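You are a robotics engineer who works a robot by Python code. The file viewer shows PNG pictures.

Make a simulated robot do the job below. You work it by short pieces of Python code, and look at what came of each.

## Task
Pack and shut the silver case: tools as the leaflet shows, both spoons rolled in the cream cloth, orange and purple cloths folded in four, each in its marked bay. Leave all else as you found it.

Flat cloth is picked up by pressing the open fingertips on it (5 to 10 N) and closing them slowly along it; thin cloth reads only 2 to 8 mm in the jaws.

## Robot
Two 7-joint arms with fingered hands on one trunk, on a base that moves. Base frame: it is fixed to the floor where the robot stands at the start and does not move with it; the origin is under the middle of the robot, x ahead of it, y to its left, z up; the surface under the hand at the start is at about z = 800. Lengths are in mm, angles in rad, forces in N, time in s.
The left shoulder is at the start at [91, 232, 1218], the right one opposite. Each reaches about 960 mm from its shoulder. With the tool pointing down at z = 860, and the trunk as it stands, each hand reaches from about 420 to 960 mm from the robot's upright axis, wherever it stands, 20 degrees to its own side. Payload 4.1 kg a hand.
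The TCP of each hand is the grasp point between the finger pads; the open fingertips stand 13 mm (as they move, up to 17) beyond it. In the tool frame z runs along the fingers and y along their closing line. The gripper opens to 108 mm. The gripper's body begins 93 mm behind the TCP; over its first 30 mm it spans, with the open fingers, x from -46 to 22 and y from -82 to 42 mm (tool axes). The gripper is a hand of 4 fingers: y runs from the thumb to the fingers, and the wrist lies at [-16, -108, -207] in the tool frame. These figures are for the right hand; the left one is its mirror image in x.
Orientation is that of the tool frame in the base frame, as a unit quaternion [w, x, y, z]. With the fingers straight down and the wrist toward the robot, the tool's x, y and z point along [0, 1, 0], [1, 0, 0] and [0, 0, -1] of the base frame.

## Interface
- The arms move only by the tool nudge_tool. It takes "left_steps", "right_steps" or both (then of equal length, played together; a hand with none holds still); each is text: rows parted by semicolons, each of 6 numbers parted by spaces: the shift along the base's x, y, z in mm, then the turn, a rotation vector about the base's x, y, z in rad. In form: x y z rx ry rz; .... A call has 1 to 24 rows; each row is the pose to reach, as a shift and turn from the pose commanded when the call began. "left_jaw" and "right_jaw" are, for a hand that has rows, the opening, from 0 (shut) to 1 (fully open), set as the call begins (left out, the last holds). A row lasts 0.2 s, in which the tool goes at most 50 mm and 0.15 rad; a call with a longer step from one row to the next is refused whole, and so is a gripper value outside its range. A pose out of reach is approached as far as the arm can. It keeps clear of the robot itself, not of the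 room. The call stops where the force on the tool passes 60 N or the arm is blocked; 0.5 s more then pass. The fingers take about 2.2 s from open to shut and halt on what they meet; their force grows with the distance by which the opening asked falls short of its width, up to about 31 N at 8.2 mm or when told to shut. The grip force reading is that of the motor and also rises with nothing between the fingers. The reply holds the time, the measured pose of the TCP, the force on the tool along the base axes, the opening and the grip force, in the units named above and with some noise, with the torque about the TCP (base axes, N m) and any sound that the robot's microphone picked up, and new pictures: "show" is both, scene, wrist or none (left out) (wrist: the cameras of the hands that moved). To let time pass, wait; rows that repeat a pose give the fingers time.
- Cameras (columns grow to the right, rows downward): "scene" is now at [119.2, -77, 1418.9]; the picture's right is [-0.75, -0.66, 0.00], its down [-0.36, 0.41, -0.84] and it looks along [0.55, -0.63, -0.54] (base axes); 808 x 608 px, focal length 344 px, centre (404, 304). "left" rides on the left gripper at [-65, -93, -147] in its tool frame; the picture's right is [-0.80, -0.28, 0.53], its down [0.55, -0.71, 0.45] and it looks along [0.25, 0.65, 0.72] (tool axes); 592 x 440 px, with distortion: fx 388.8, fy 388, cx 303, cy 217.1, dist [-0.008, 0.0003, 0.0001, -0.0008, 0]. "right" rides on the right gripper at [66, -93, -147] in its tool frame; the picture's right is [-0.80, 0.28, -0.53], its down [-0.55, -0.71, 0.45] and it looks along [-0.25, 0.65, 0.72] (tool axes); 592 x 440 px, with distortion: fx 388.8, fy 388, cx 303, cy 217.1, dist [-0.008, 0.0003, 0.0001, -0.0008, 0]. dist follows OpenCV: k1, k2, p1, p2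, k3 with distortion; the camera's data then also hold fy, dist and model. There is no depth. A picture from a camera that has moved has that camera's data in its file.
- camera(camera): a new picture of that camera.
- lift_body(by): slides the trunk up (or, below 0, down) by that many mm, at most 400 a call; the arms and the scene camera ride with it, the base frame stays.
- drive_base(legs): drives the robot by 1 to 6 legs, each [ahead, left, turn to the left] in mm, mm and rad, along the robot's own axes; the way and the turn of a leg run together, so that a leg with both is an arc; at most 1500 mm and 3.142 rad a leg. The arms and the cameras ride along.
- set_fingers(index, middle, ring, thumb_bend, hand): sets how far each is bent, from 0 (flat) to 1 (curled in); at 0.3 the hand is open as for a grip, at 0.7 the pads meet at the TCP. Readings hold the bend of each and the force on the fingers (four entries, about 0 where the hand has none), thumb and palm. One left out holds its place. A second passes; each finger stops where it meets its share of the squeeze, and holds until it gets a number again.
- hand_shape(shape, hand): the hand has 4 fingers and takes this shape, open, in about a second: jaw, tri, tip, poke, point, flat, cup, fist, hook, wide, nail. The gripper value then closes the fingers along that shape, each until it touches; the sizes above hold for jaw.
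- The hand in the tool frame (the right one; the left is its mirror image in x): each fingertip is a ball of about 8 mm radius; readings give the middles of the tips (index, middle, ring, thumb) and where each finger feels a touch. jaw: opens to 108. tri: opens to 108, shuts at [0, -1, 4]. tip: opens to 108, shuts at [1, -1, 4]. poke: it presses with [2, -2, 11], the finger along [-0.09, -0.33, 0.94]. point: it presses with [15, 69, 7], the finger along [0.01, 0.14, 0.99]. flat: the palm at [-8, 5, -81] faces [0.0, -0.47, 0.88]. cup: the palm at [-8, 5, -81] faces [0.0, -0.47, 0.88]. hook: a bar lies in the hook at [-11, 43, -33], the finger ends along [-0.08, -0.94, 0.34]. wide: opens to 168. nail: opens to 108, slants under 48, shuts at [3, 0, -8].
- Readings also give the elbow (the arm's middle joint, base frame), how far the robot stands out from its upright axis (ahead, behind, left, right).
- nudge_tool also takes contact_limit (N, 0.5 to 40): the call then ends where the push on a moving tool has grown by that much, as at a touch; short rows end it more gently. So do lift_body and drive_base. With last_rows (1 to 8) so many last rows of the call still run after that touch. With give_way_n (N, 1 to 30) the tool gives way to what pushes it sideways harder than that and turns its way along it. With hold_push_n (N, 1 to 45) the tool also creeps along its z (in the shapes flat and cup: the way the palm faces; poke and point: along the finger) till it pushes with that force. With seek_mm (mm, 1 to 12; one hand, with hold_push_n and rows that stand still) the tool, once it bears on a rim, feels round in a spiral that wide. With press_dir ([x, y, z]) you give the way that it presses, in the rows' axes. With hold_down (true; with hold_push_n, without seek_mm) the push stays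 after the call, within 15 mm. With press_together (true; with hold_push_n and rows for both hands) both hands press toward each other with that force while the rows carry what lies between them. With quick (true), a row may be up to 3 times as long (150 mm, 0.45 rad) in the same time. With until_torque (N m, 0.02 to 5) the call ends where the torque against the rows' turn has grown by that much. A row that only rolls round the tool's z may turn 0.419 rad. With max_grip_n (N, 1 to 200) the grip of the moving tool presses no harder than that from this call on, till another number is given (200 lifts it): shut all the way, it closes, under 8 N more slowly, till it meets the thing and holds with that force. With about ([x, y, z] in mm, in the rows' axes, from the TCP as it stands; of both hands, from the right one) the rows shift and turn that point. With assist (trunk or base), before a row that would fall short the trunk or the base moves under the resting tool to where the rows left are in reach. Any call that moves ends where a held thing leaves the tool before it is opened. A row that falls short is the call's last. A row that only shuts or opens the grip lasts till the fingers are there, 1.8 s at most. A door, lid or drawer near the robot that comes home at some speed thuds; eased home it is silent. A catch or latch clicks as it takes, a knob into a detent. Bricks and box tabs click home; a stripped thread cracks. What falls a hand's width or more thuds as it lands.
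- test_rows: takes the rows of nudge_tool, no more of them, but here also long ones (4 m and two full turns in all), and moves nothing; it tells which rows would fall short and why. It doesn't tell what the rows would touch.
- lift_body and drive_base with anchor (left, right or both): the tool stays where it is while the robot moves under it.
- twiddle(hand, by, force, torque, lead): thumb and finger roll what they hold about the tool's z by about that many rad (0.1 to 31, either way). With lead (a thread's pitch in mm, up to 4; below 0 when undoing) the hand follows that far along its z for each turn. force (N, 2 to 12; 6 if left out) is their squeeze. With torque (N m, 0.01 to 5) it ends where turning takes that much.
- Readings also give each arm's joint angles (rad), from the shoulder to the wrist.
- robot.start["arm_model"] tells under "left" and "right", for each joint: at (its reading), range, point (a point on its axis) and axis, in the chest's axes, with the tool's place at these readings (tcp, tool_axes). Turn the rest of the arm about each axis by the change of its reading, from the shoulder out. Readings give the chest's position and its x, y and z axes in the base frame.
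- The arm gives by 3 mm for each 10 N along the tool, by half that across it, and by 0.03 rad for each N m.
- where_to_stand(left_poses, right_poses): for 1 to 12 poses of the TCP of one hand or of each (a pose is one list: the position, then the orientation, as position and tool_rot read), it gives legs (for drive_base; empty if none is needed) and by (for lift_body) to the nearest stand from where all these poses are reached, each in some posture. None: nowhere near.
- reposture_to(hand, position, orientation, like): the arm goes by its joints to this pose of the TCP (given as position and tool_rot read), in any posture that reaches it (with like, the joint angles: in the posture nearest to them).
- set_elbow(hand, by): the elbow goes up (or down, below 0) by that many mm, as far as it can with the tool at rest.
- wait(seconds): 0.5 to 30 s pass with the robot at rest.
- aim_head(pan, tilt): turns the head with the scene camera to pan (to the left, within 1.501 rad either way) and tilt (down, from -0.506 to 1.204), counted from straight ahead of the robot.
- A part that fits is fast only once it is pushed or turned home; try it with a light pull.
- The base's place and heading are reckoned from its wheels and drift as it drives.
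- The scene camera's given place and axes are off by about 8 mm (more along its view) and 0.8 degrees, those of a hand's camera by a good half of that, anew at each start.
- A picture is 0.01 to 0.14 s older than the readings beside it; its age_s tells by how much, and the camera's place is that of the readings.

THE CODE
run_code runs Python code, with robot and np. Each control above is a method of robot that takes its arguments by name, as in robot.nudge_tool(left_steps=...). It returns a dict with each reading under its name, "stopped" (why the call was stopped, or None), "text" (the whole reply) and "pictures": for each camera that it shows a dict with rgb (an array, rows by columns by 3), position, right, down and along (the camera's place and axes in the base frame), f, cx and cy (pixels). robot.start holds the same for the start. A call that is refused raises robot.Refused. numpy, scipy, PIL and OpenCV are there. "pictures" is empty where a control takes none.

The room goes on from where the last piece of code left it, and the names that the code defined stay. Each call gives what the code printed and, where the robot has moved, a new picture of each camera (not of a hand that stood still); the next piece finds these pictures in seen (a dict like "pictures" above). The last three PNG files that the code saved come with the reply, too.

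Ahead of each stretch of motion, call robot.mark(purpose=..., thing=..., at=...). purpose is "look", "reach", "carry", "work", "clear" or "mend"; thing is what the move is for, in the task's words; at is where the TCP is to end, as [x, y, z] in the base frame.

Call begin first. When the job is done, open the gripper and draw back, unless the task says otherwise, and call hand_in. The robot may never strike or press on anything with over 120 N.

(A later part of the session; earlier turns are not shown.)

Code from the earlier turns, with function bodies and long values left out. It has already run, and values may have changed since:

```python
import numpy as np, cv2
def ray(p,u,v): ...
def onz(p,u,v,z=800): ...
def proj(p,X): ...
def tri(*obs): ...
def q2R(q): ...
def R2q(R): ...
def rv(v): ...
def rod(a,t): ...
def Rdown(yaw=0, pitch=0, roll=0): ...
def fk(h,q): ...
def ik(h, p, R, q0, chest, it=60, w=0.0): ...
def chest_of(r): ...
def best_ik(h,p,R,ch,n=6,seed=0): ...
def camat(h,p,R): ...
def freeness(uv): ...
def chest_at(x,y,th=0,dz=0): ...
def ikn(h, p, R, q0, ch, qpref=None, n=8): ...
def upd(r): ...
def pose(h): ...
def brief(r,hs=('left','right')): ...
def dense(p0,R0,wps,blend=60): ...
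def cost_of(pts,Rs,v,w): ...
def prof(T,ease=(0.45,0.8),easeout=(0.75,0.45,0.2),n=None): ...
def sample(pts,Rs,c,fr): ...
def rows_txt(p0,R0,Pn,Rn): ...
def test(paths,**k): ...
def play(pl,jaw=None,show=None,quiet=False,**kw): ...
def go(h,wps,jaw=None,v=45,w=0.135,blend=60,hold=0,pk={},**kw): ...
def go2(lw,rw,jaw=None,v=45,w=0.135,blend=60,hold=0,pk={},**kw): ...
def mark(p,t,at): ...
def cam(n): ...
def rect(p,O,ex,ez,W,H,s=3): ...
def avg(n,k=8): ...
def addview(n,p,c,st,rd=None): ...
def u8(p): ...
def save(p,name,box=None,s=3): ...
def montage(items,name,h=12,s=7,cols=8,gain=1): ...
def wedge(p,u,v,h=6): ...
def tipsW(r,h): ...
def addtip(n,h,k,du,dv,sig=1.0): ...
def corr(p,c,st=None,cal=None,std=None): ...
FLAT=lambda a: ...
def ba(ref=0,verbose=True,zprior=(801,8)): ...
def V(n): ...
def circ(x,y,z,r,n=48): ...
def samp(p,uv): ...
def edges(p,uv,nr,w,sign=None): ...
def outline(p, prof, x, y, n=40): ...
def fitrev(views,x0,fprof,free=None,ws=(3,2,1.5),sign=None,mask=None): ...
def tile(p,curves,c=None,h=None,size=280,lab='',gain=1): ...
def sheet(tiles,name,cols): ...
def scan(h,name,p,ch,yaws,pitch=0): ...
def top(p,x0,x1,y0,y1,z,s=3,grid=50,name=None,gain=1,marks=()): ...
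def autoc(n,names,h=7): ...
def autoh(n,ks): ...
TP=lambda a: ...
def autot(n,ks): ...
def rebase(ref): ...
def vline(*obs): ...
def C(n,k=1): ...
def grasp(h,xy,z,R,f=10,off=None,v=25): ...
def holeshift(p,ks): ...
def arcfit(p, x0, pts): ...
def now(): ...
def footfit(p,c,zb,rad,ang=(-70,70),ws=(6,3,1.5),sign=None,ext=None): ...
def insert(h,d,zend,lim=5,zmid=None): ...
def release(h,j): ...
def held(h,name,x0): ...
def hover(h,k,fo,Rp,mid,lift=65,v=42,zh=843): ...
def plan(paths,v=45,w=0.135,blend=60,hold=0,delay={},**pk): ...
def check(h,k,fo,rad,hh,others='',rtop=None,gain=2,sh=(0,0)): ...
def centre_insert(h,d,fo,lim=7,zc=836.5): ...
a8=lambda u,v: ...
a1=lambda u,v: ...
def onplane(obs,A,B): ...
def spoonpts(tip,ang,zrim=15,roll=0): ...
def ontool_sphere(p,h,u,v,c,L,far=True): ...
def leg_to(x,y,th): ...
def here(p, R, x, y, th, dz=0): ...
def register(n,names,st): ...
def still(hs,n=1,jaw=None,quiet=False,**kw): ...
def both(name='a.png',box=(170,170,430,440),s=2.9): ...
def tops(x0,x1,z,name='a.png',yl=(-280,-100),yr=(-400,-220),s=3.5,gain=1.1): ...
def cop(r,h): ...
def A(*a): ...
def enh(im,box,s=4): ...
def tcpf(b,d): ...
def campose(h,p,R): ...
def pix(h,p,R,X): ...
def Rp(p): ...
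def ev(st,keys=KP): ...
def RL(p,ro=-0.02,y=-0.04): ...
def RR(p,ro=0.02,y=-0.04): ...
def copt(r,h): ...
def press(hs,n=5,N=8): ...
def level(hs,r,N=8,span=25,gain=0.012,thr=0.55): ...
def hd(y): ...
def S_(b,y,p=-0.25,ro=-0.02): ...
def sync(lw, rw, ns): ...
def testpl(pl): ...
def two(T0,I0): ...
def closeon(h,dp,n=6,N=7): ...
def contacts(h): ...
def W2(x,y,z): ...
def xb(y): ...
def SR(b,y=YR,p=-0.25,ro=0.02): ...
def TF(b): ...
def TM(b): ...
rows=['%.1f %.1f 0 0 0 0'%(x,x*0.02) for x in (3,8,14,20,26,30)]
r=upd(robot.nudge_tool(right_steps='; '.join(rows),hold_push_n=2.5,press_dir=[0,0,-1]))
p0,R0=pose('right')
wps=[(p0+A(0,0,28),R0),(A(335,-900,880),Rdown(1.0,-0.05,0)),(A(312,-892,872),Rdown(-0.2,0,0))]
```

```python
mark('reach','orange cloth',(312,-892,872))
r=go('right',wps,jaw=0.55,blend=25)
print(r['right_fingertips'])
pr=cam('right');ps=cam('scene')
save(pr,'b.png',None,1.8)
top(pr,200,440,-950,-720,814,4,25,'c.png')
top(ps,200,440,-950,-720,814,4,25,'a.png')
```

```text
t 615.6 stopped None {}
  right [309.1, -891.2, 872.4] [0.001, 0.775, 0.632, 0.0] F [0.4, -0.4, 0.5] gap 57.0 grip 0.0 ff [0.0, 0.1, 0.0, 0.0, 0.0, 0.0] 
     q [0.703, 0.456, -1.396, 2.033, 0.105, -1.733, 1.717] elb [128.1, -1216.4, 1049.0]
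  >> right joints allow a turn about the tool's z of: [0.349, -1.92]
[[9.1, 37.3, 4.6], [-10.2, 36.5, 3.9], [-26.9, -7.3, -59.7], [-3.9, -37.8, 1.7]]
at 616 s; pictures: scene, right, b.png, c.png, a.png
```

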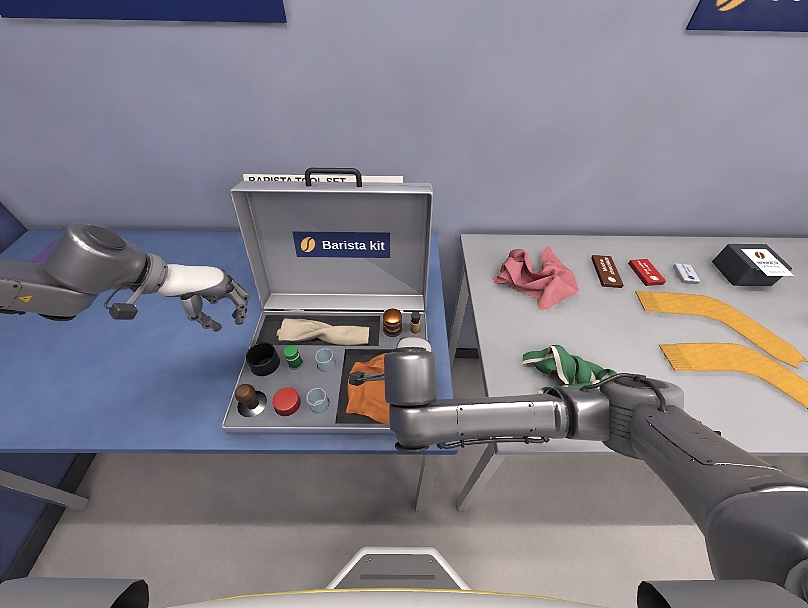

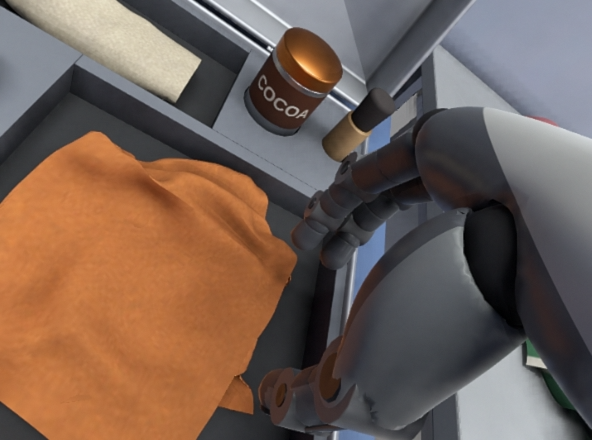

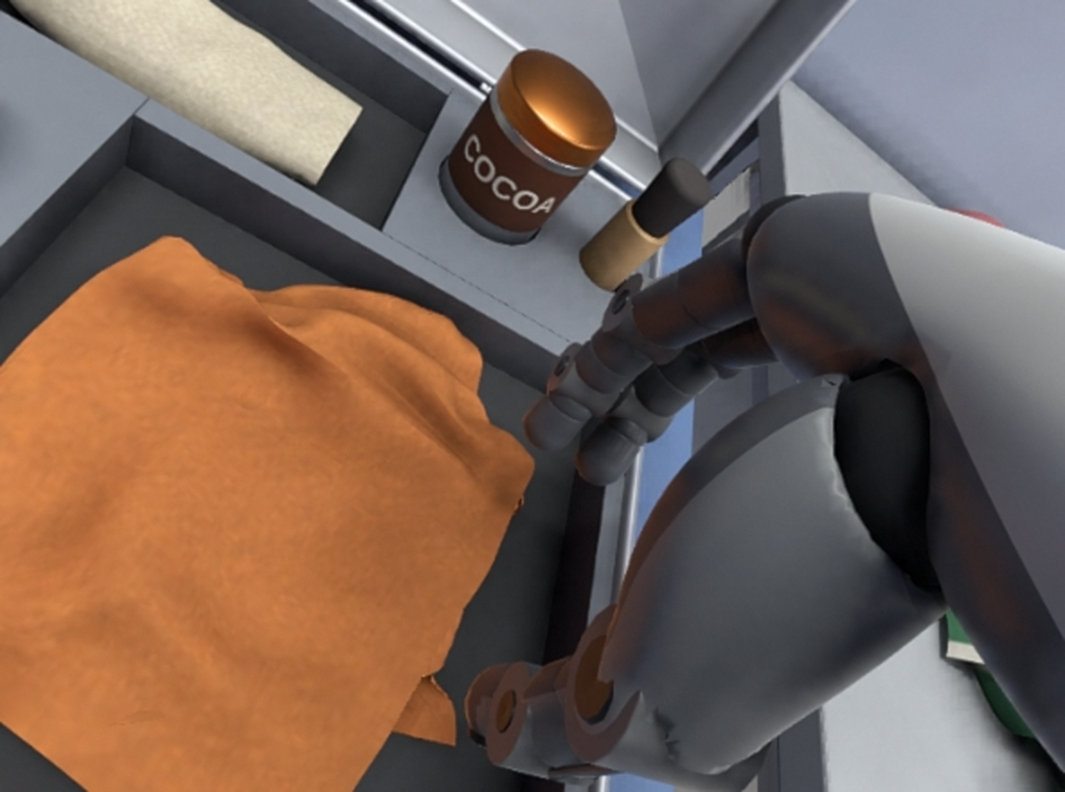

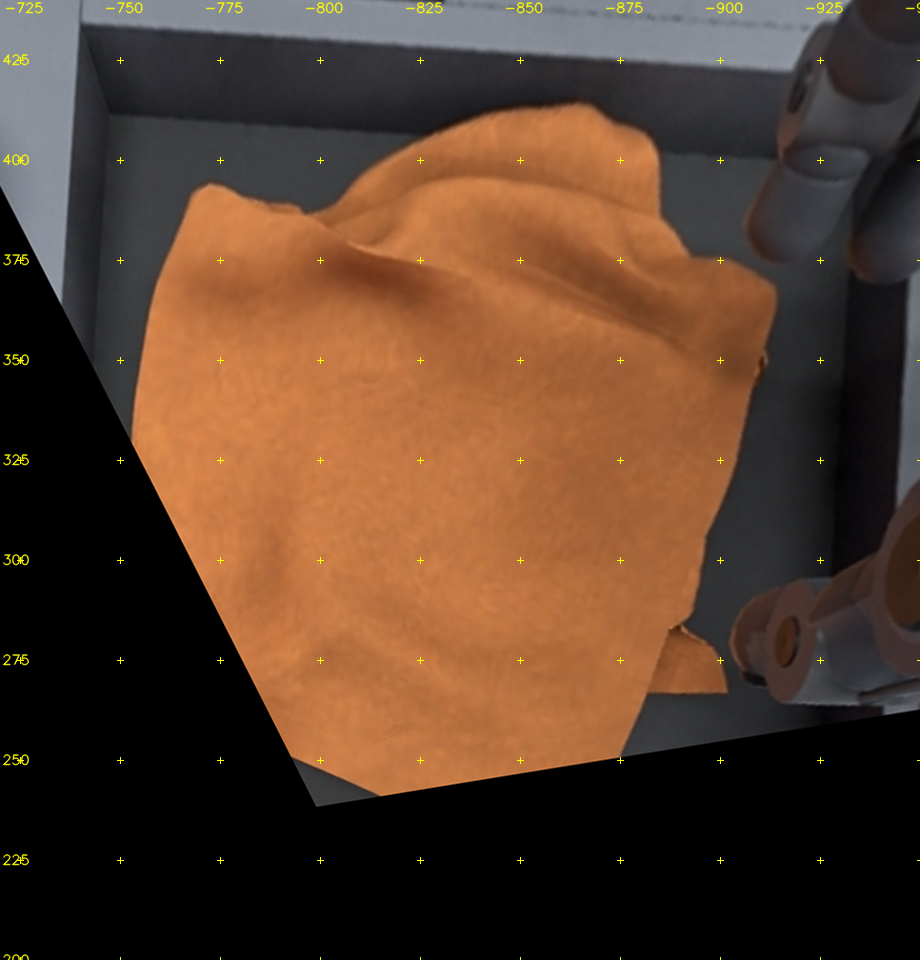

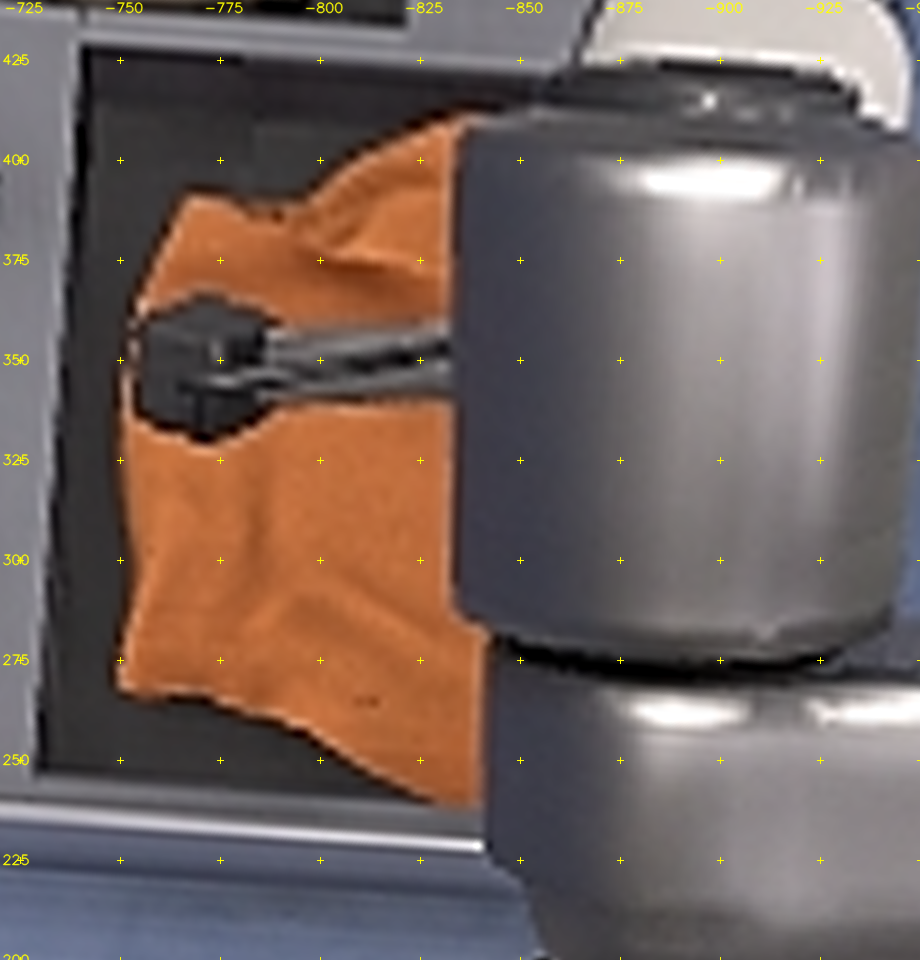

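```python
mark('reach','orange cloth',(316,-899,824))
r=upd(robot.hand_shape(shape='tip',hand='right'))
print(r['right_fingertips'],r['right_finger_gap'],r['right_bend'])
```

```text
[[-0.6, 60.6, 2.3], [-9.4, -4.5, -47.1], [-26.9, -7.3, -59.7], [-7.3, -60.4, 2.0]] 105.7 [0.3, 0.91, 0.95, 0.31]
at 616 s; pictures: scene, right
```

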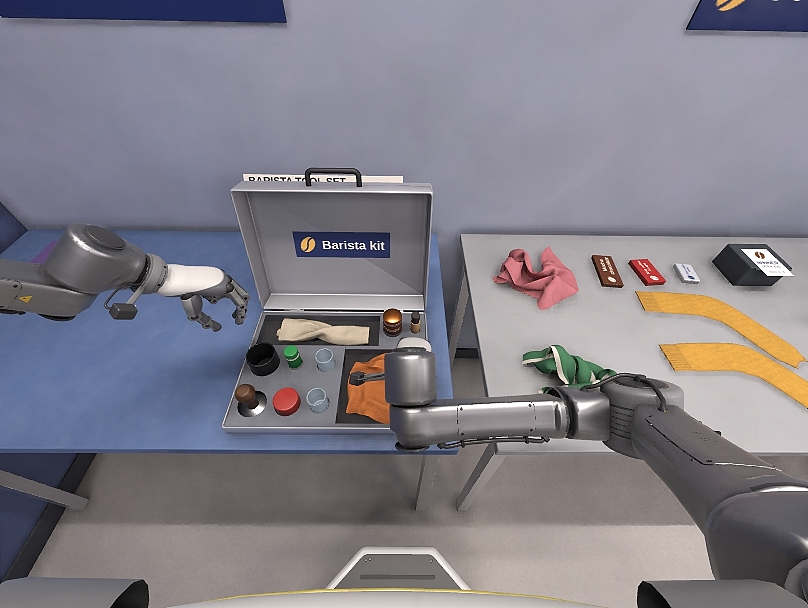

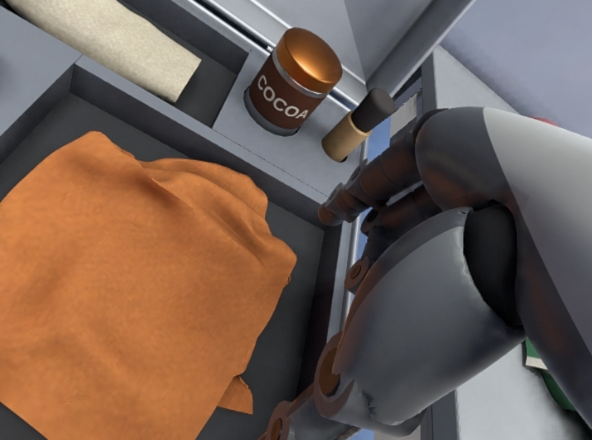

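```python
pr1=cam('right')
for uv in [(253,414),(220,406),(239,376)]: print('tab',onz(pr1,*uv,810))
for uv in [(296,257),(277,238),(290,280)]: print('top',onz(pr1,*uv,815),onz(pr1,*uv,822))
th=A(272,-894,0);ix=A(360,-903,0)
def span_pose(th,ix,z,pitch=0):
    d=ix-th;L=np.linalg.norm(d[:2]);off=-4.5*L/90
    yaw=np.arctan2(d[1],d[0])-np.arctan2(-0.6-off,L)
    R=Rdown(yaw,pitch,0);c=(th+ix)/2-R@A((off-0.6)/2,0,0);c[2]=z
    return c,R,(L-15.5)/106
c,R,j=span_pose(th,ix,838);print(c,j)
r=go('right',[(c,R)],jaw=j,v=12,hold=1)
print(r['right_fingertips'])
pr2=cam('right');save(pr2,'b.png',(130,160,400,440),3.4)
```

```text
tab [ 267.6  -904.15  810.  ]
tab [ 267.72 -884.93  810.  ]
tab [ 284.24 -891.85  810.  ]
top [ 366.5 -913.   815. ] [ 361.96 -909.36  822.  ]
top [ 374.55 -896.51  815.  ] [ 369.73 -893.43  822.  ]
top [ 348.31 -911.16  815.  ] [ 344.39 -907.58  822.  ]
[ 316.36 -896.01  838.  ] 0.6882927364601006
t 618.2 stopped None {}
  right [319.4, -897.7, 837.3] [0.0, 0.756, 0.654, -0.002] F [0.6, 0.0, -0.6] gap 74.0 grip 0.0 ff [0.0, 0.1, 0.0, 0.1, 0.1, 0.0] 
     q [0.693, 0.48, -1.435, 1.955, 0.084, -1.59, 1.696] elb [121.2, -1224.8, 1051.3]
  >> right joints allow a turn about the tool's z of: [0.698, -5.76]
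[[-0.1, 44.1, 4.5], [-8.6, -4.2, -50.4], [-26.9, -8.3, -59.0], [-5.6, -43.7, 2.7]]
at 618 s; pictures: scene, right, b.png
```

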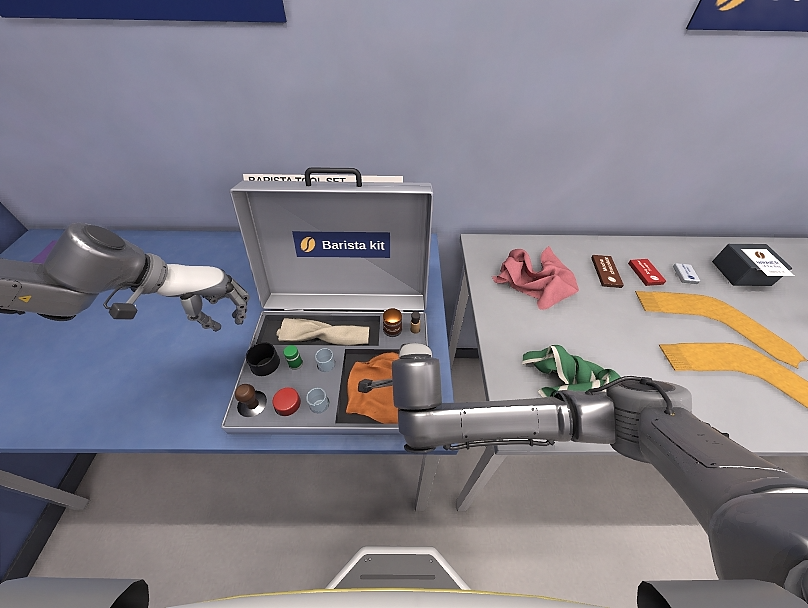

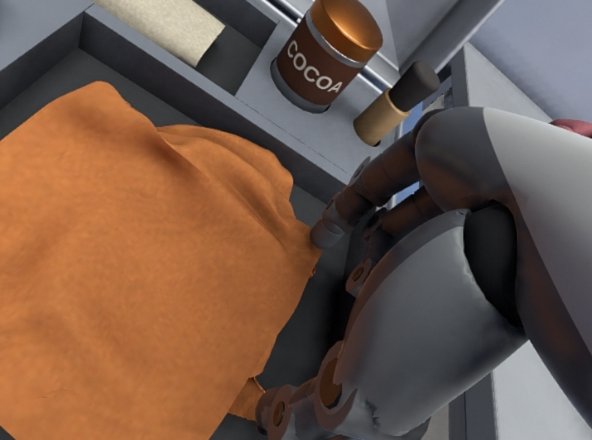

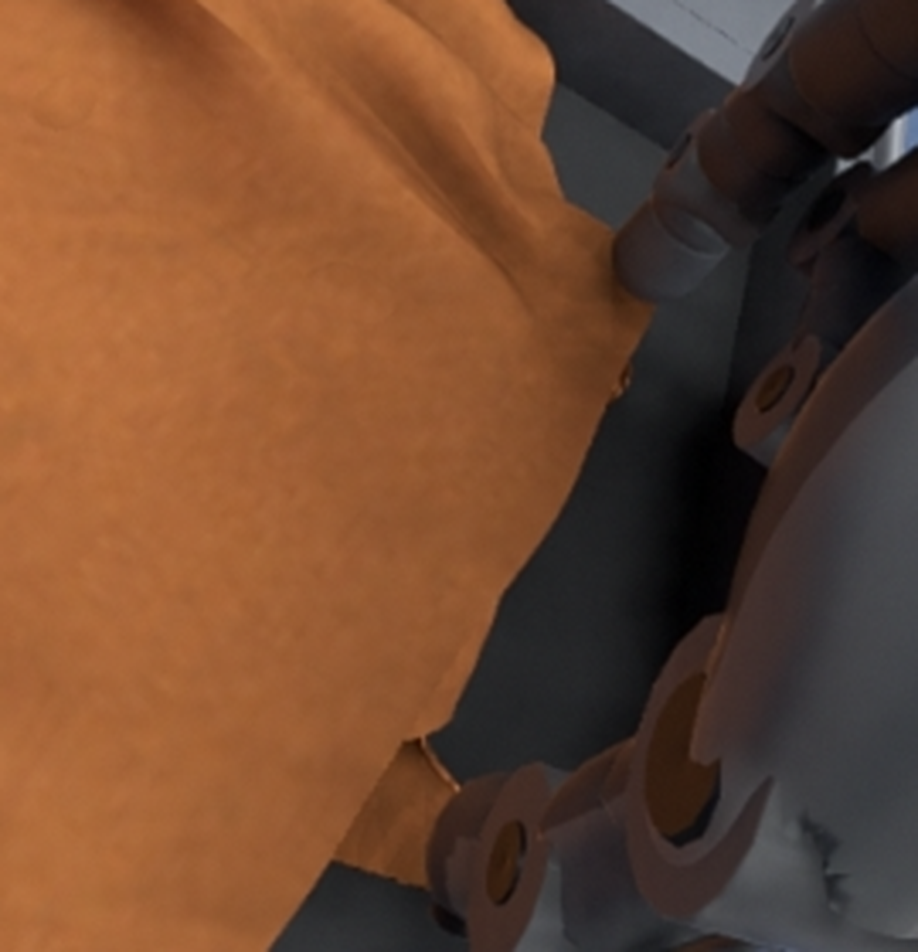

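```python
c,R,j=span_pose(A(272.5,-893,0),A(360,-902,0),822.5,0.035)
r=go('right',[(c,R)],v=8,contact_limit=3)
r=press(('right',),3,5)
p0,R0=pose('right');print([np.round(p0+R0@A(*r['right_fingertips'][i]),1) for i in (0,3)],r['right_wrist_force'],r['right_finger forces'])
pr2=cam('right');save(pr2,'b.png',(130,160,400,440),3.4)
```

```text
t 619.3 stopped None {}
  right [317.2, -893.9, 822.7] [0.012, 0.758, 0.653, 0.012] F [-0.2, -0.2, 0.5] gap 74.4 grip 0.0 ff [0.1, 0.0, 0.1, 0.0, 0.0, 0.1] 
     q [0.668, 0.468, -1.464, 1.918, 0.009, -1.562, 1.721] elb [111.3, -1222.4, 1042.2]
  >> right joints allow a turn about the tool's z of: [0.698, -5.76]
right [316.9, -894.0, 822.2] [-23.3   2.6   5.7] [[0.7, 45.3, 3.2], [-8.6, -4.2, -50.4], [-27.1, -8.0, -59.0], [-5.4, -44.8, 3.1]]
[array([ 361.9, -899.9,  820.5]), array([ 271.9, -892.8,  817.6])] [0.8, -1.2, 5.7] [0.0, 0.1, 0.0, 0.0, 4.0, 0.0]
at 620 s; pictures: scene, right, b.png
```

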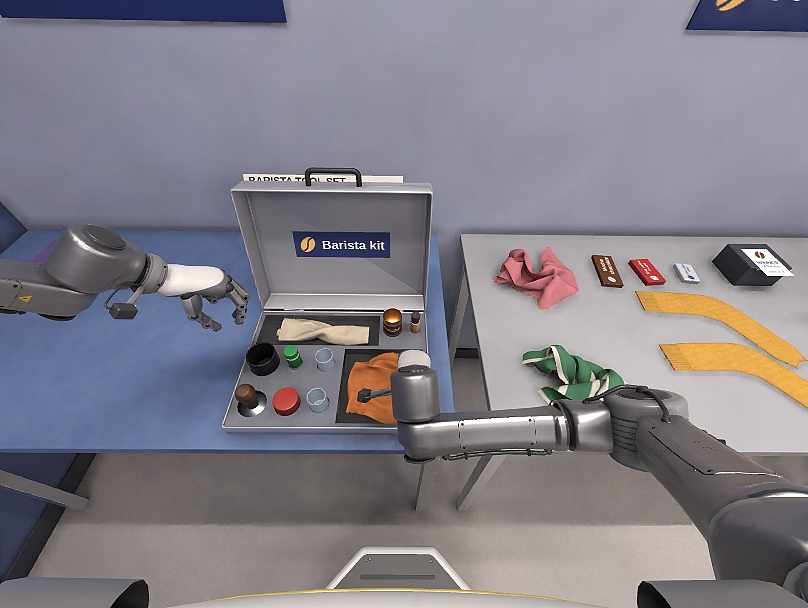

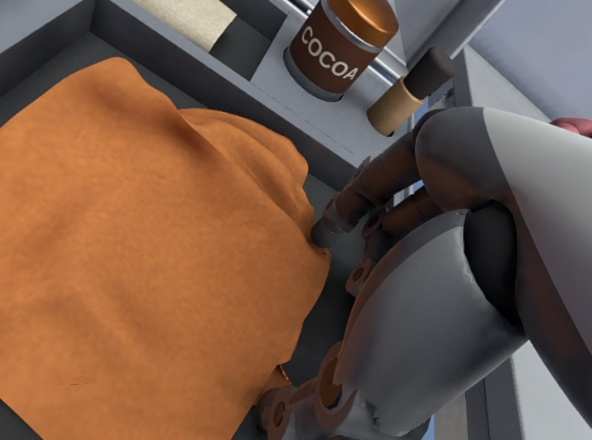

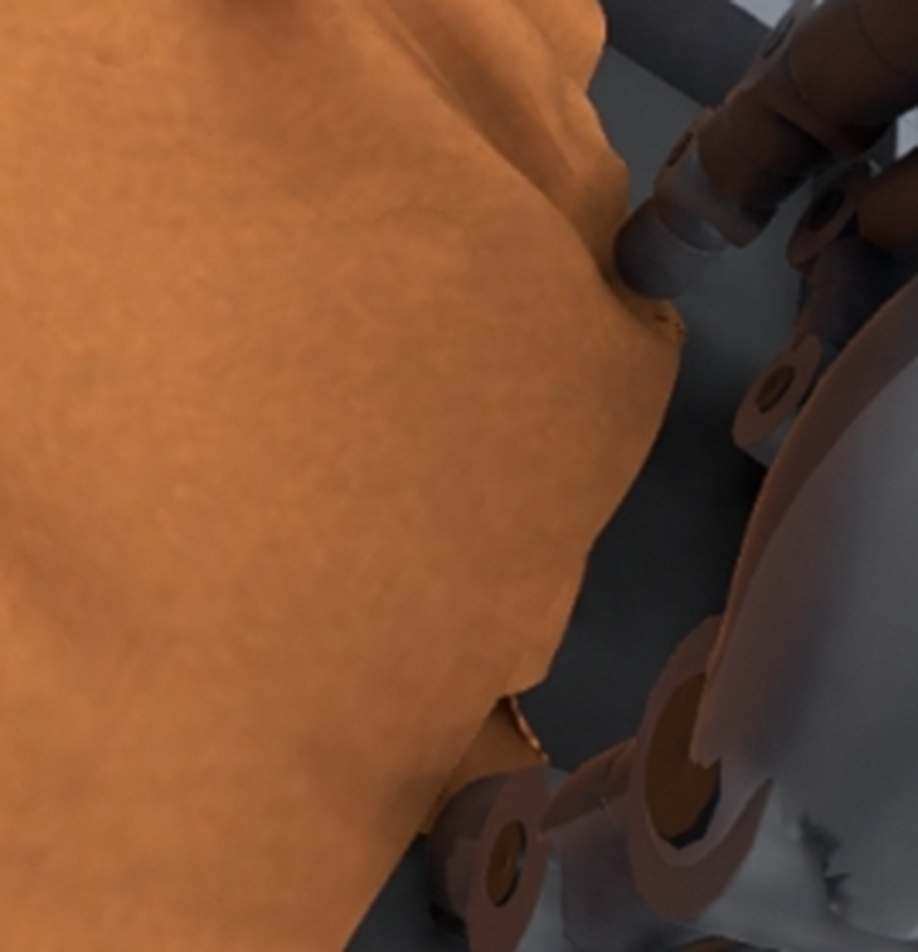

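```python
mark('work','orange cloth',(317,-894,821))
R0=pose('right')[1];dd=R0[:2,1]/np.linalg.norm(R0[:2,1]);ax=A(dd[1],-dd[0],0)*-0.018
rows=['0 0 0 %.4f %.4f 0'%(ax[0]*f,ax[1]*f) for f in [0.7,1,1,1,1]]
r=upd(robot.nudge_tool(right_steps='; '.join(rows),right_jaw=1.0,hold_push_n=5))
brief(r,('right',))
p0,R0=pose('right');print([np.round(p0+R0@A(*r['right_fingertips'][i]),1) for i in (0,3)],copt(r,'right'))
pr2=cam('right');save(pr2,'b.png',None,1.8)
top(pr2,200,440,-950,-720,814,4,25,'c.png')
top(cam('scene'),200,440,-950,-720,814,4,25,'a.png')
```

```text
t 621.7 stopped None {}
  right [316.1, -894.0, 817.5] [0.006, 0.756, 0.654, 0.007] F [-1.0, -0.2, 3.6] gap 98.5 grip 0.0 ff [0.3, 0.0, 0.1, 0.0, 2.3, 0.1] 
     q [0.663, 0.466, -1.459, 1.906, 0.024, -1.55, 1.714] elb [112.6, -1220.3, 1042.4]
  >> right joints allow a turn about the tool's z of: [0.698, -6.283]
[array([ 376.1, -902.4,  815.4]), array([ 251.7, -892.7,  814.8])] (-68.28314677523376, -9.225609273749075, 3.6, array([ 0.99, -0.14]))
at 622 s; pictures: scene, right, b.png, c.png, a.png
```

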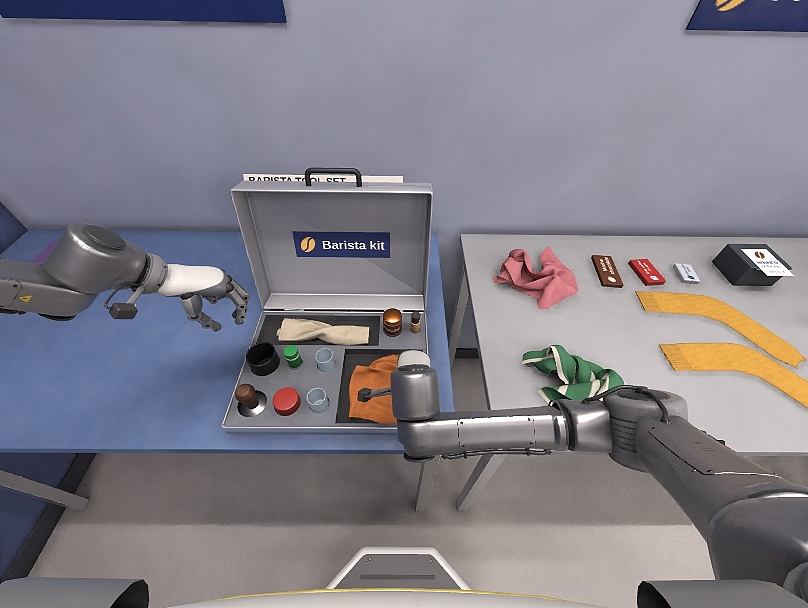

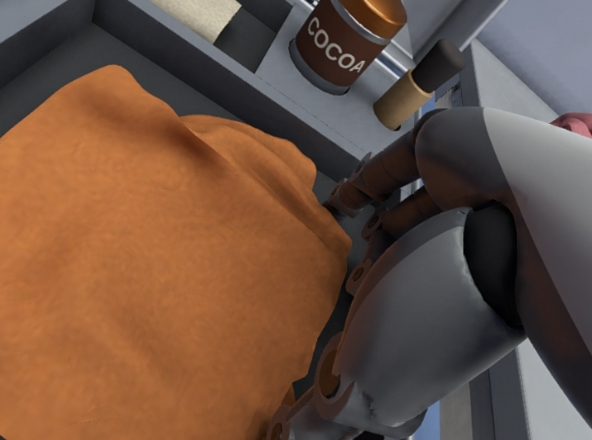

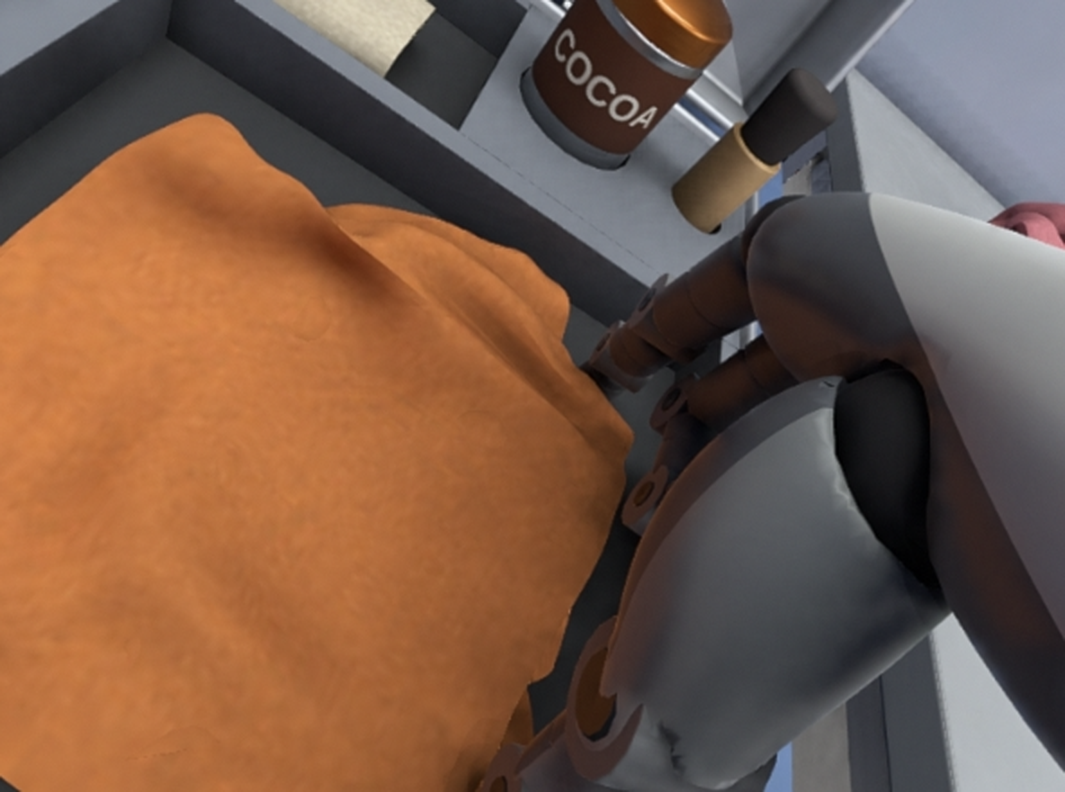

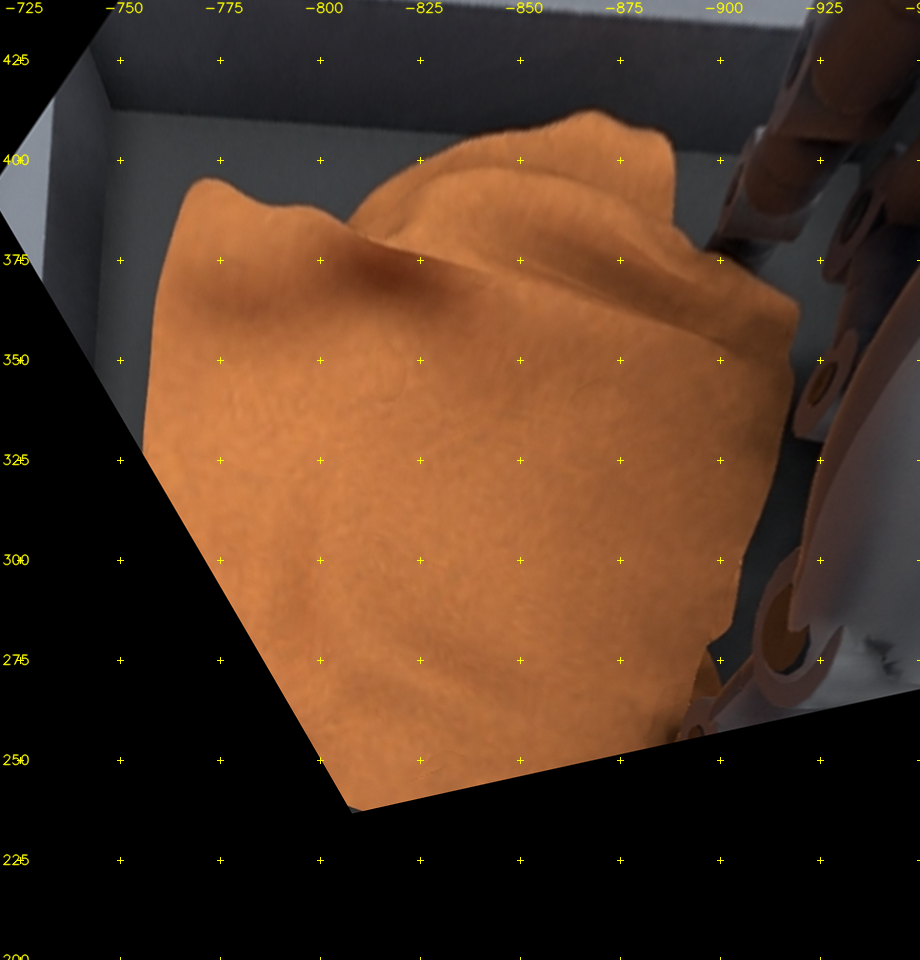

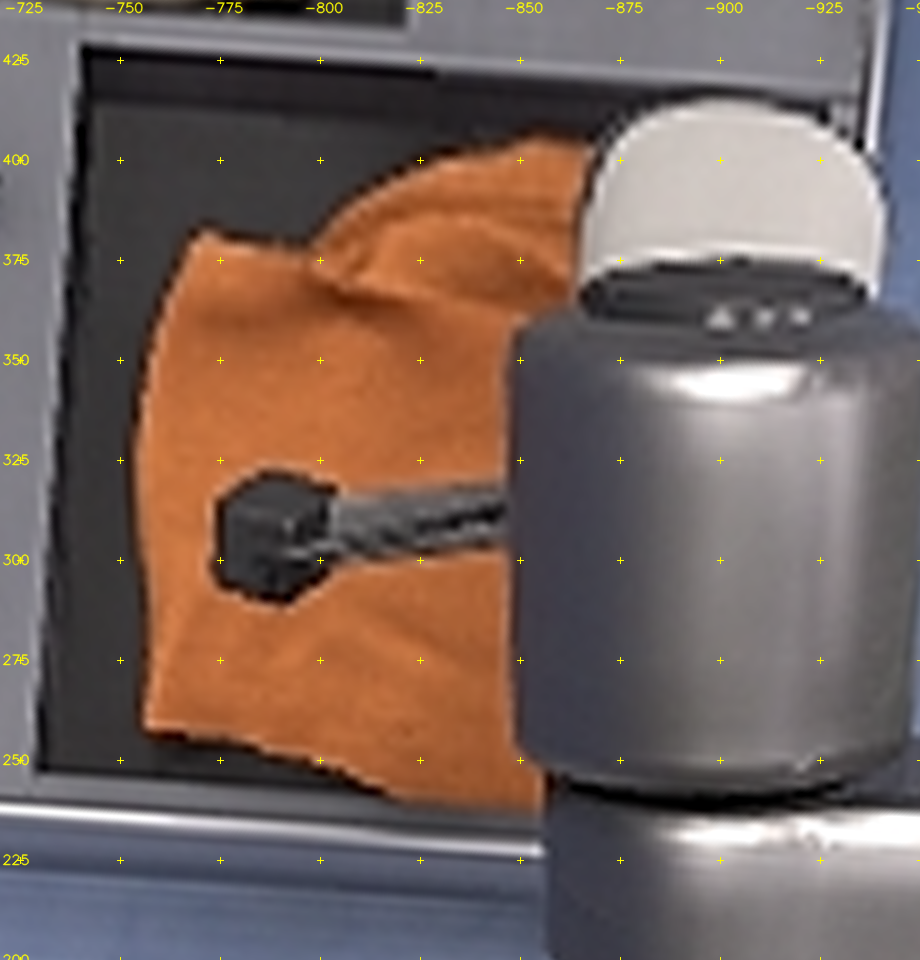

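```python
p0,R0=pose('right')
mark('clear','orange cloth',p0+A(-10,-12,70))
r=go('right',[(p0+A(3,0,25),R0),(p0+A(-10,-12,70),R0)],v=15,blend=15)
pr3=cam('right');save(pr3,'b.png',None,1.8)
top(pr3,200,440,-950,-720,814,4,25,'c.png')
top(cam('scene'),200,440,-950,-720,814,4,25,'a.png')
```

```text
t 624.0 stopped None {}
  right [306.8, -906.6, 885.6] [0.007, 0.757, 0.653, 0.009] F [0.1, -0.2, 0.7] gap 101.0 grip 0.1 ff [0.1, 0.0, 0.0, 0.0, 0.1, 0.0] 
     q [0.695, 0.517, -1.393, 2.107, 0.082, -1.707, 1.676] elb [121.1, -1239.4, 1056.8]
  >> right joints allow a turn about the tool's z of: [0.349, -1.92]
at 625 s; pictures: scene, right, b.png, c.png, a.png
```

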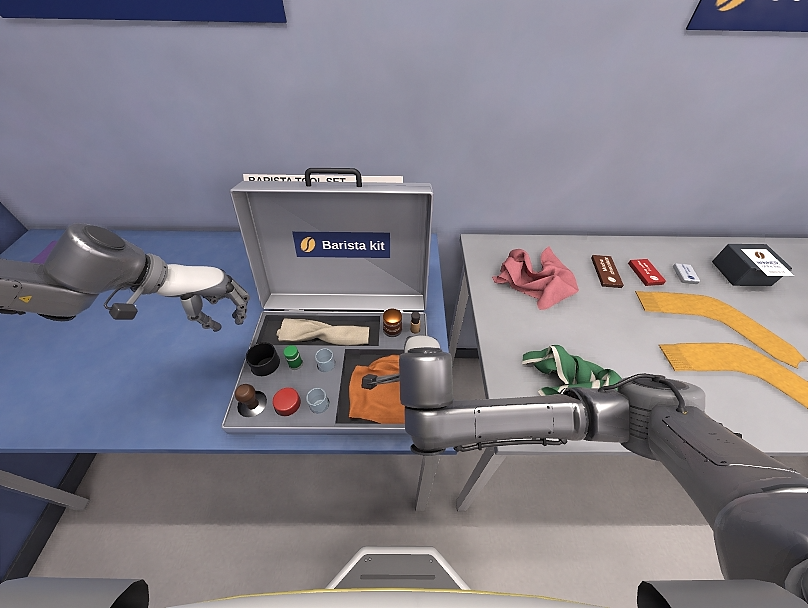

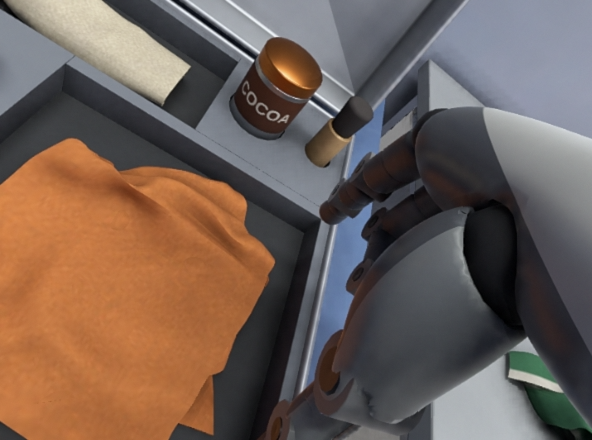

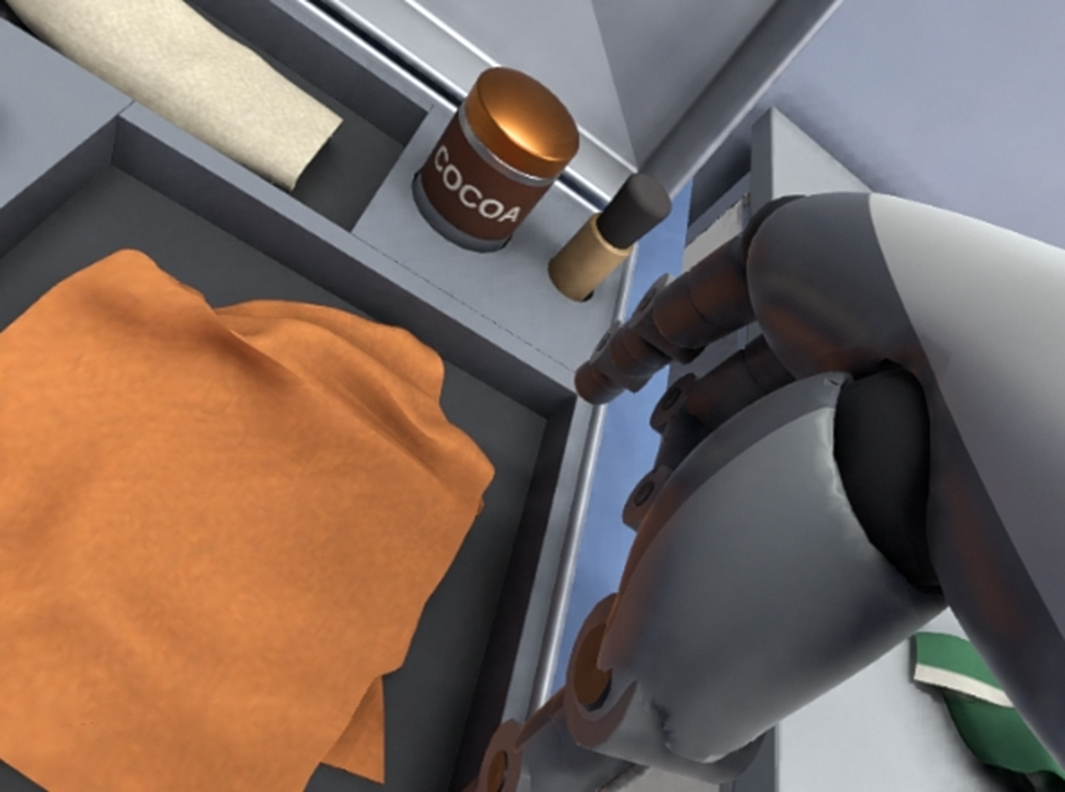

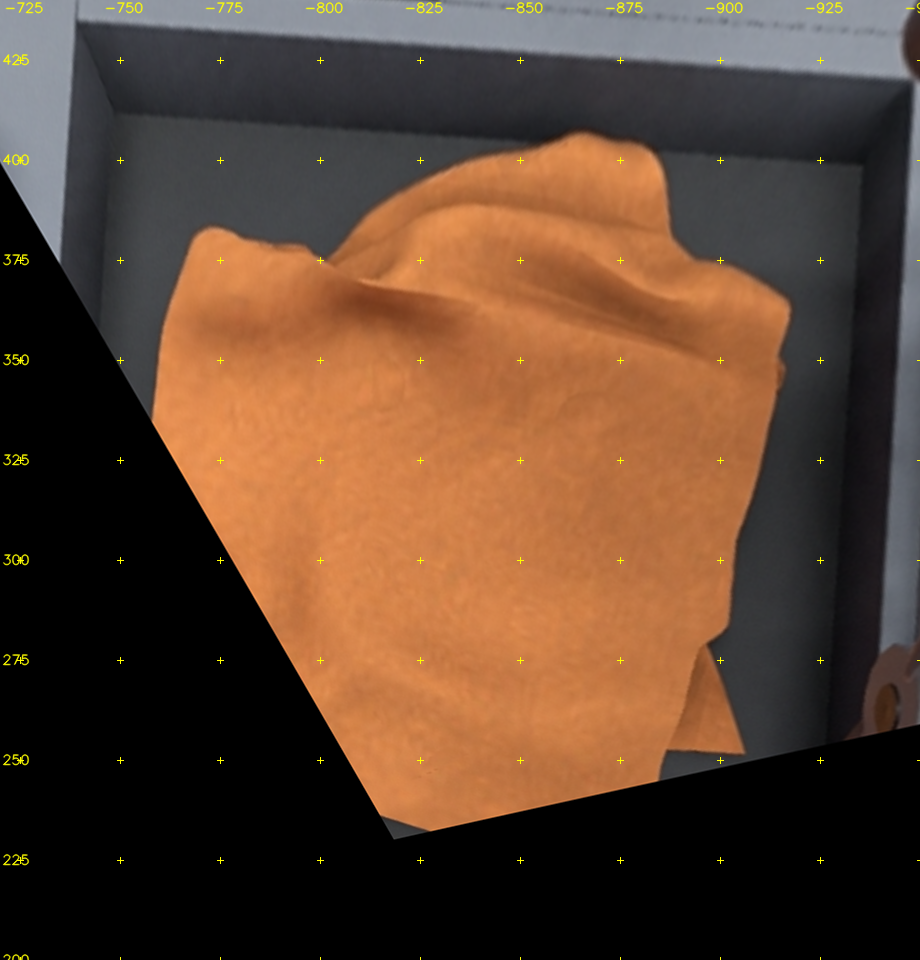

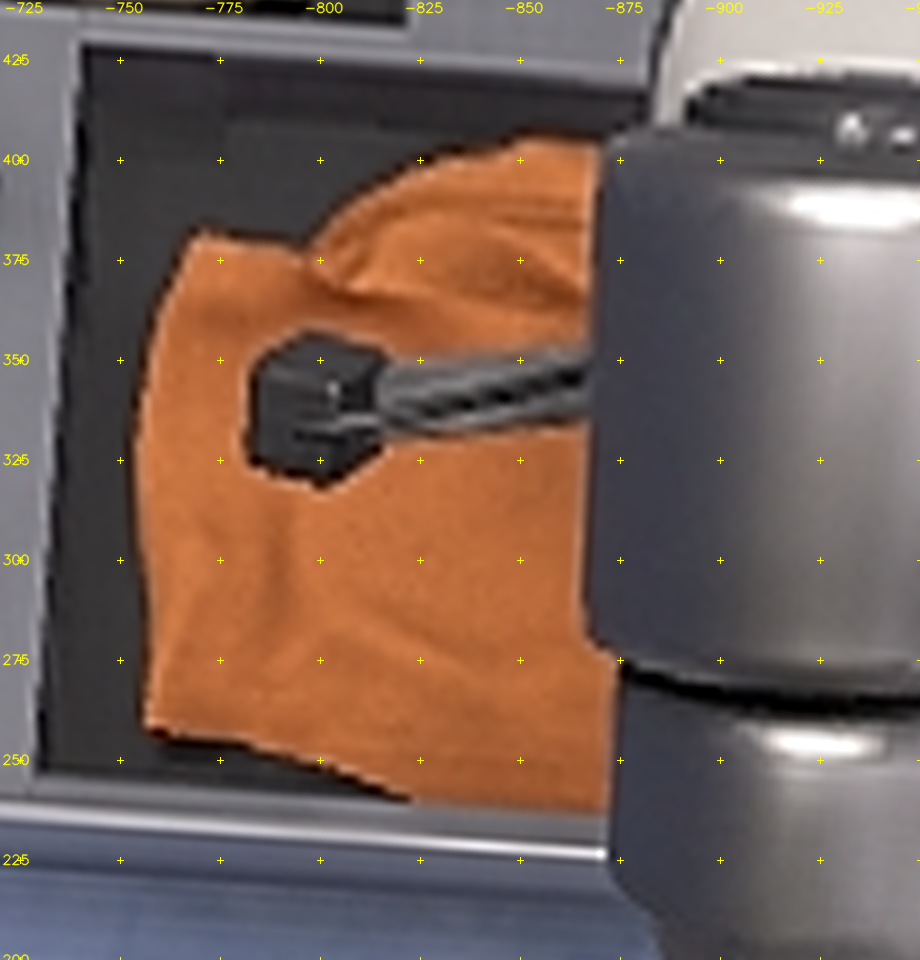

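```python
c,R,j=span_pose(A(258,-897.5,0),A(350,-901,0),823,0.02)
mark('reach','orange cloth',c)
r=go('right',[(c+A(0,0,22),R),(c+A(0,0,6),R)],jaw=j,v=16,blend=10)
p0,R0=pose('right');print(c,[np.round(p0+R0@A(*r['right_fingertips'][i]),1) for i in (0,3)])
r=go('right',[(c,R)],v=8,contact_limit=3)
r=press(('right',),3,6)
p0,R0=pose('right');print([np.round(p0+R0@A(*r['right_fingertips'][i]),1) for i in (0,3)],r['right_wrist_force'],r['right_finger forces'])
pr2=cam('right');save(pr2,'b.png',(130,160,400,440),3.4)
```

```text
t 626.4 stopped None {}
  right [303.2, -896.4, 829.6] [0.007, 0.733, 0.68, 0.004] F [0.2, -0.6, 0.2] gap 75.3 grip 0.2 ff [0.0, 0.0, 0.0, 0.0, 0.0, 0.0] 
     q [0.661, 0.497, -1.466, 1.976, 0.021, -1.55, 1.662] elb [111.1, -1234.3, 1045.5]
  >> right joints allow a turn about the tool's z of: [0.698, -5.411]
[ 304.21 -896.66  823.  ] [array([ 349.4, -900.1,  826.8]), array([ 256.1, -897.7,  825.1])]
t 627.3 stopped None {}
  right [304.4, -895.3, 822.3] [0.008, 0.736, 0.676, 0.009] F [-0.2, -0.1, 1.1] gap 74.8 grip 0.0 ff [0.0, 0.0, 0.0, 0.1, 0.0, 0.1] 
     q [0.651, 0.492, -1.468, 1.955, 0.0, -1.534, 1.674] elb [108.3, -1232.4, 1042.0]
  >> right joints allow a turn about the tool's z of: [0.698, -5.585]
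right [306.6, -895.6, 822.2] [38.9  1.6  7. ] [[-0.3, 42.9, 5.1], [-9.1, -4.3, -54.7], [-27.0, -8.5, -63.1], [-3.7, -36.8, 2.5]]
[array([ 349.5, -899.6,  818.4]), array([ 269.7, -896.1,  818.5])] [1.5, -0.6, 7.0] [0.1, 0.1, 0.0, 0.1, 0.1, 0.1]
at 629 s; pictures: scene, right, b.png
```

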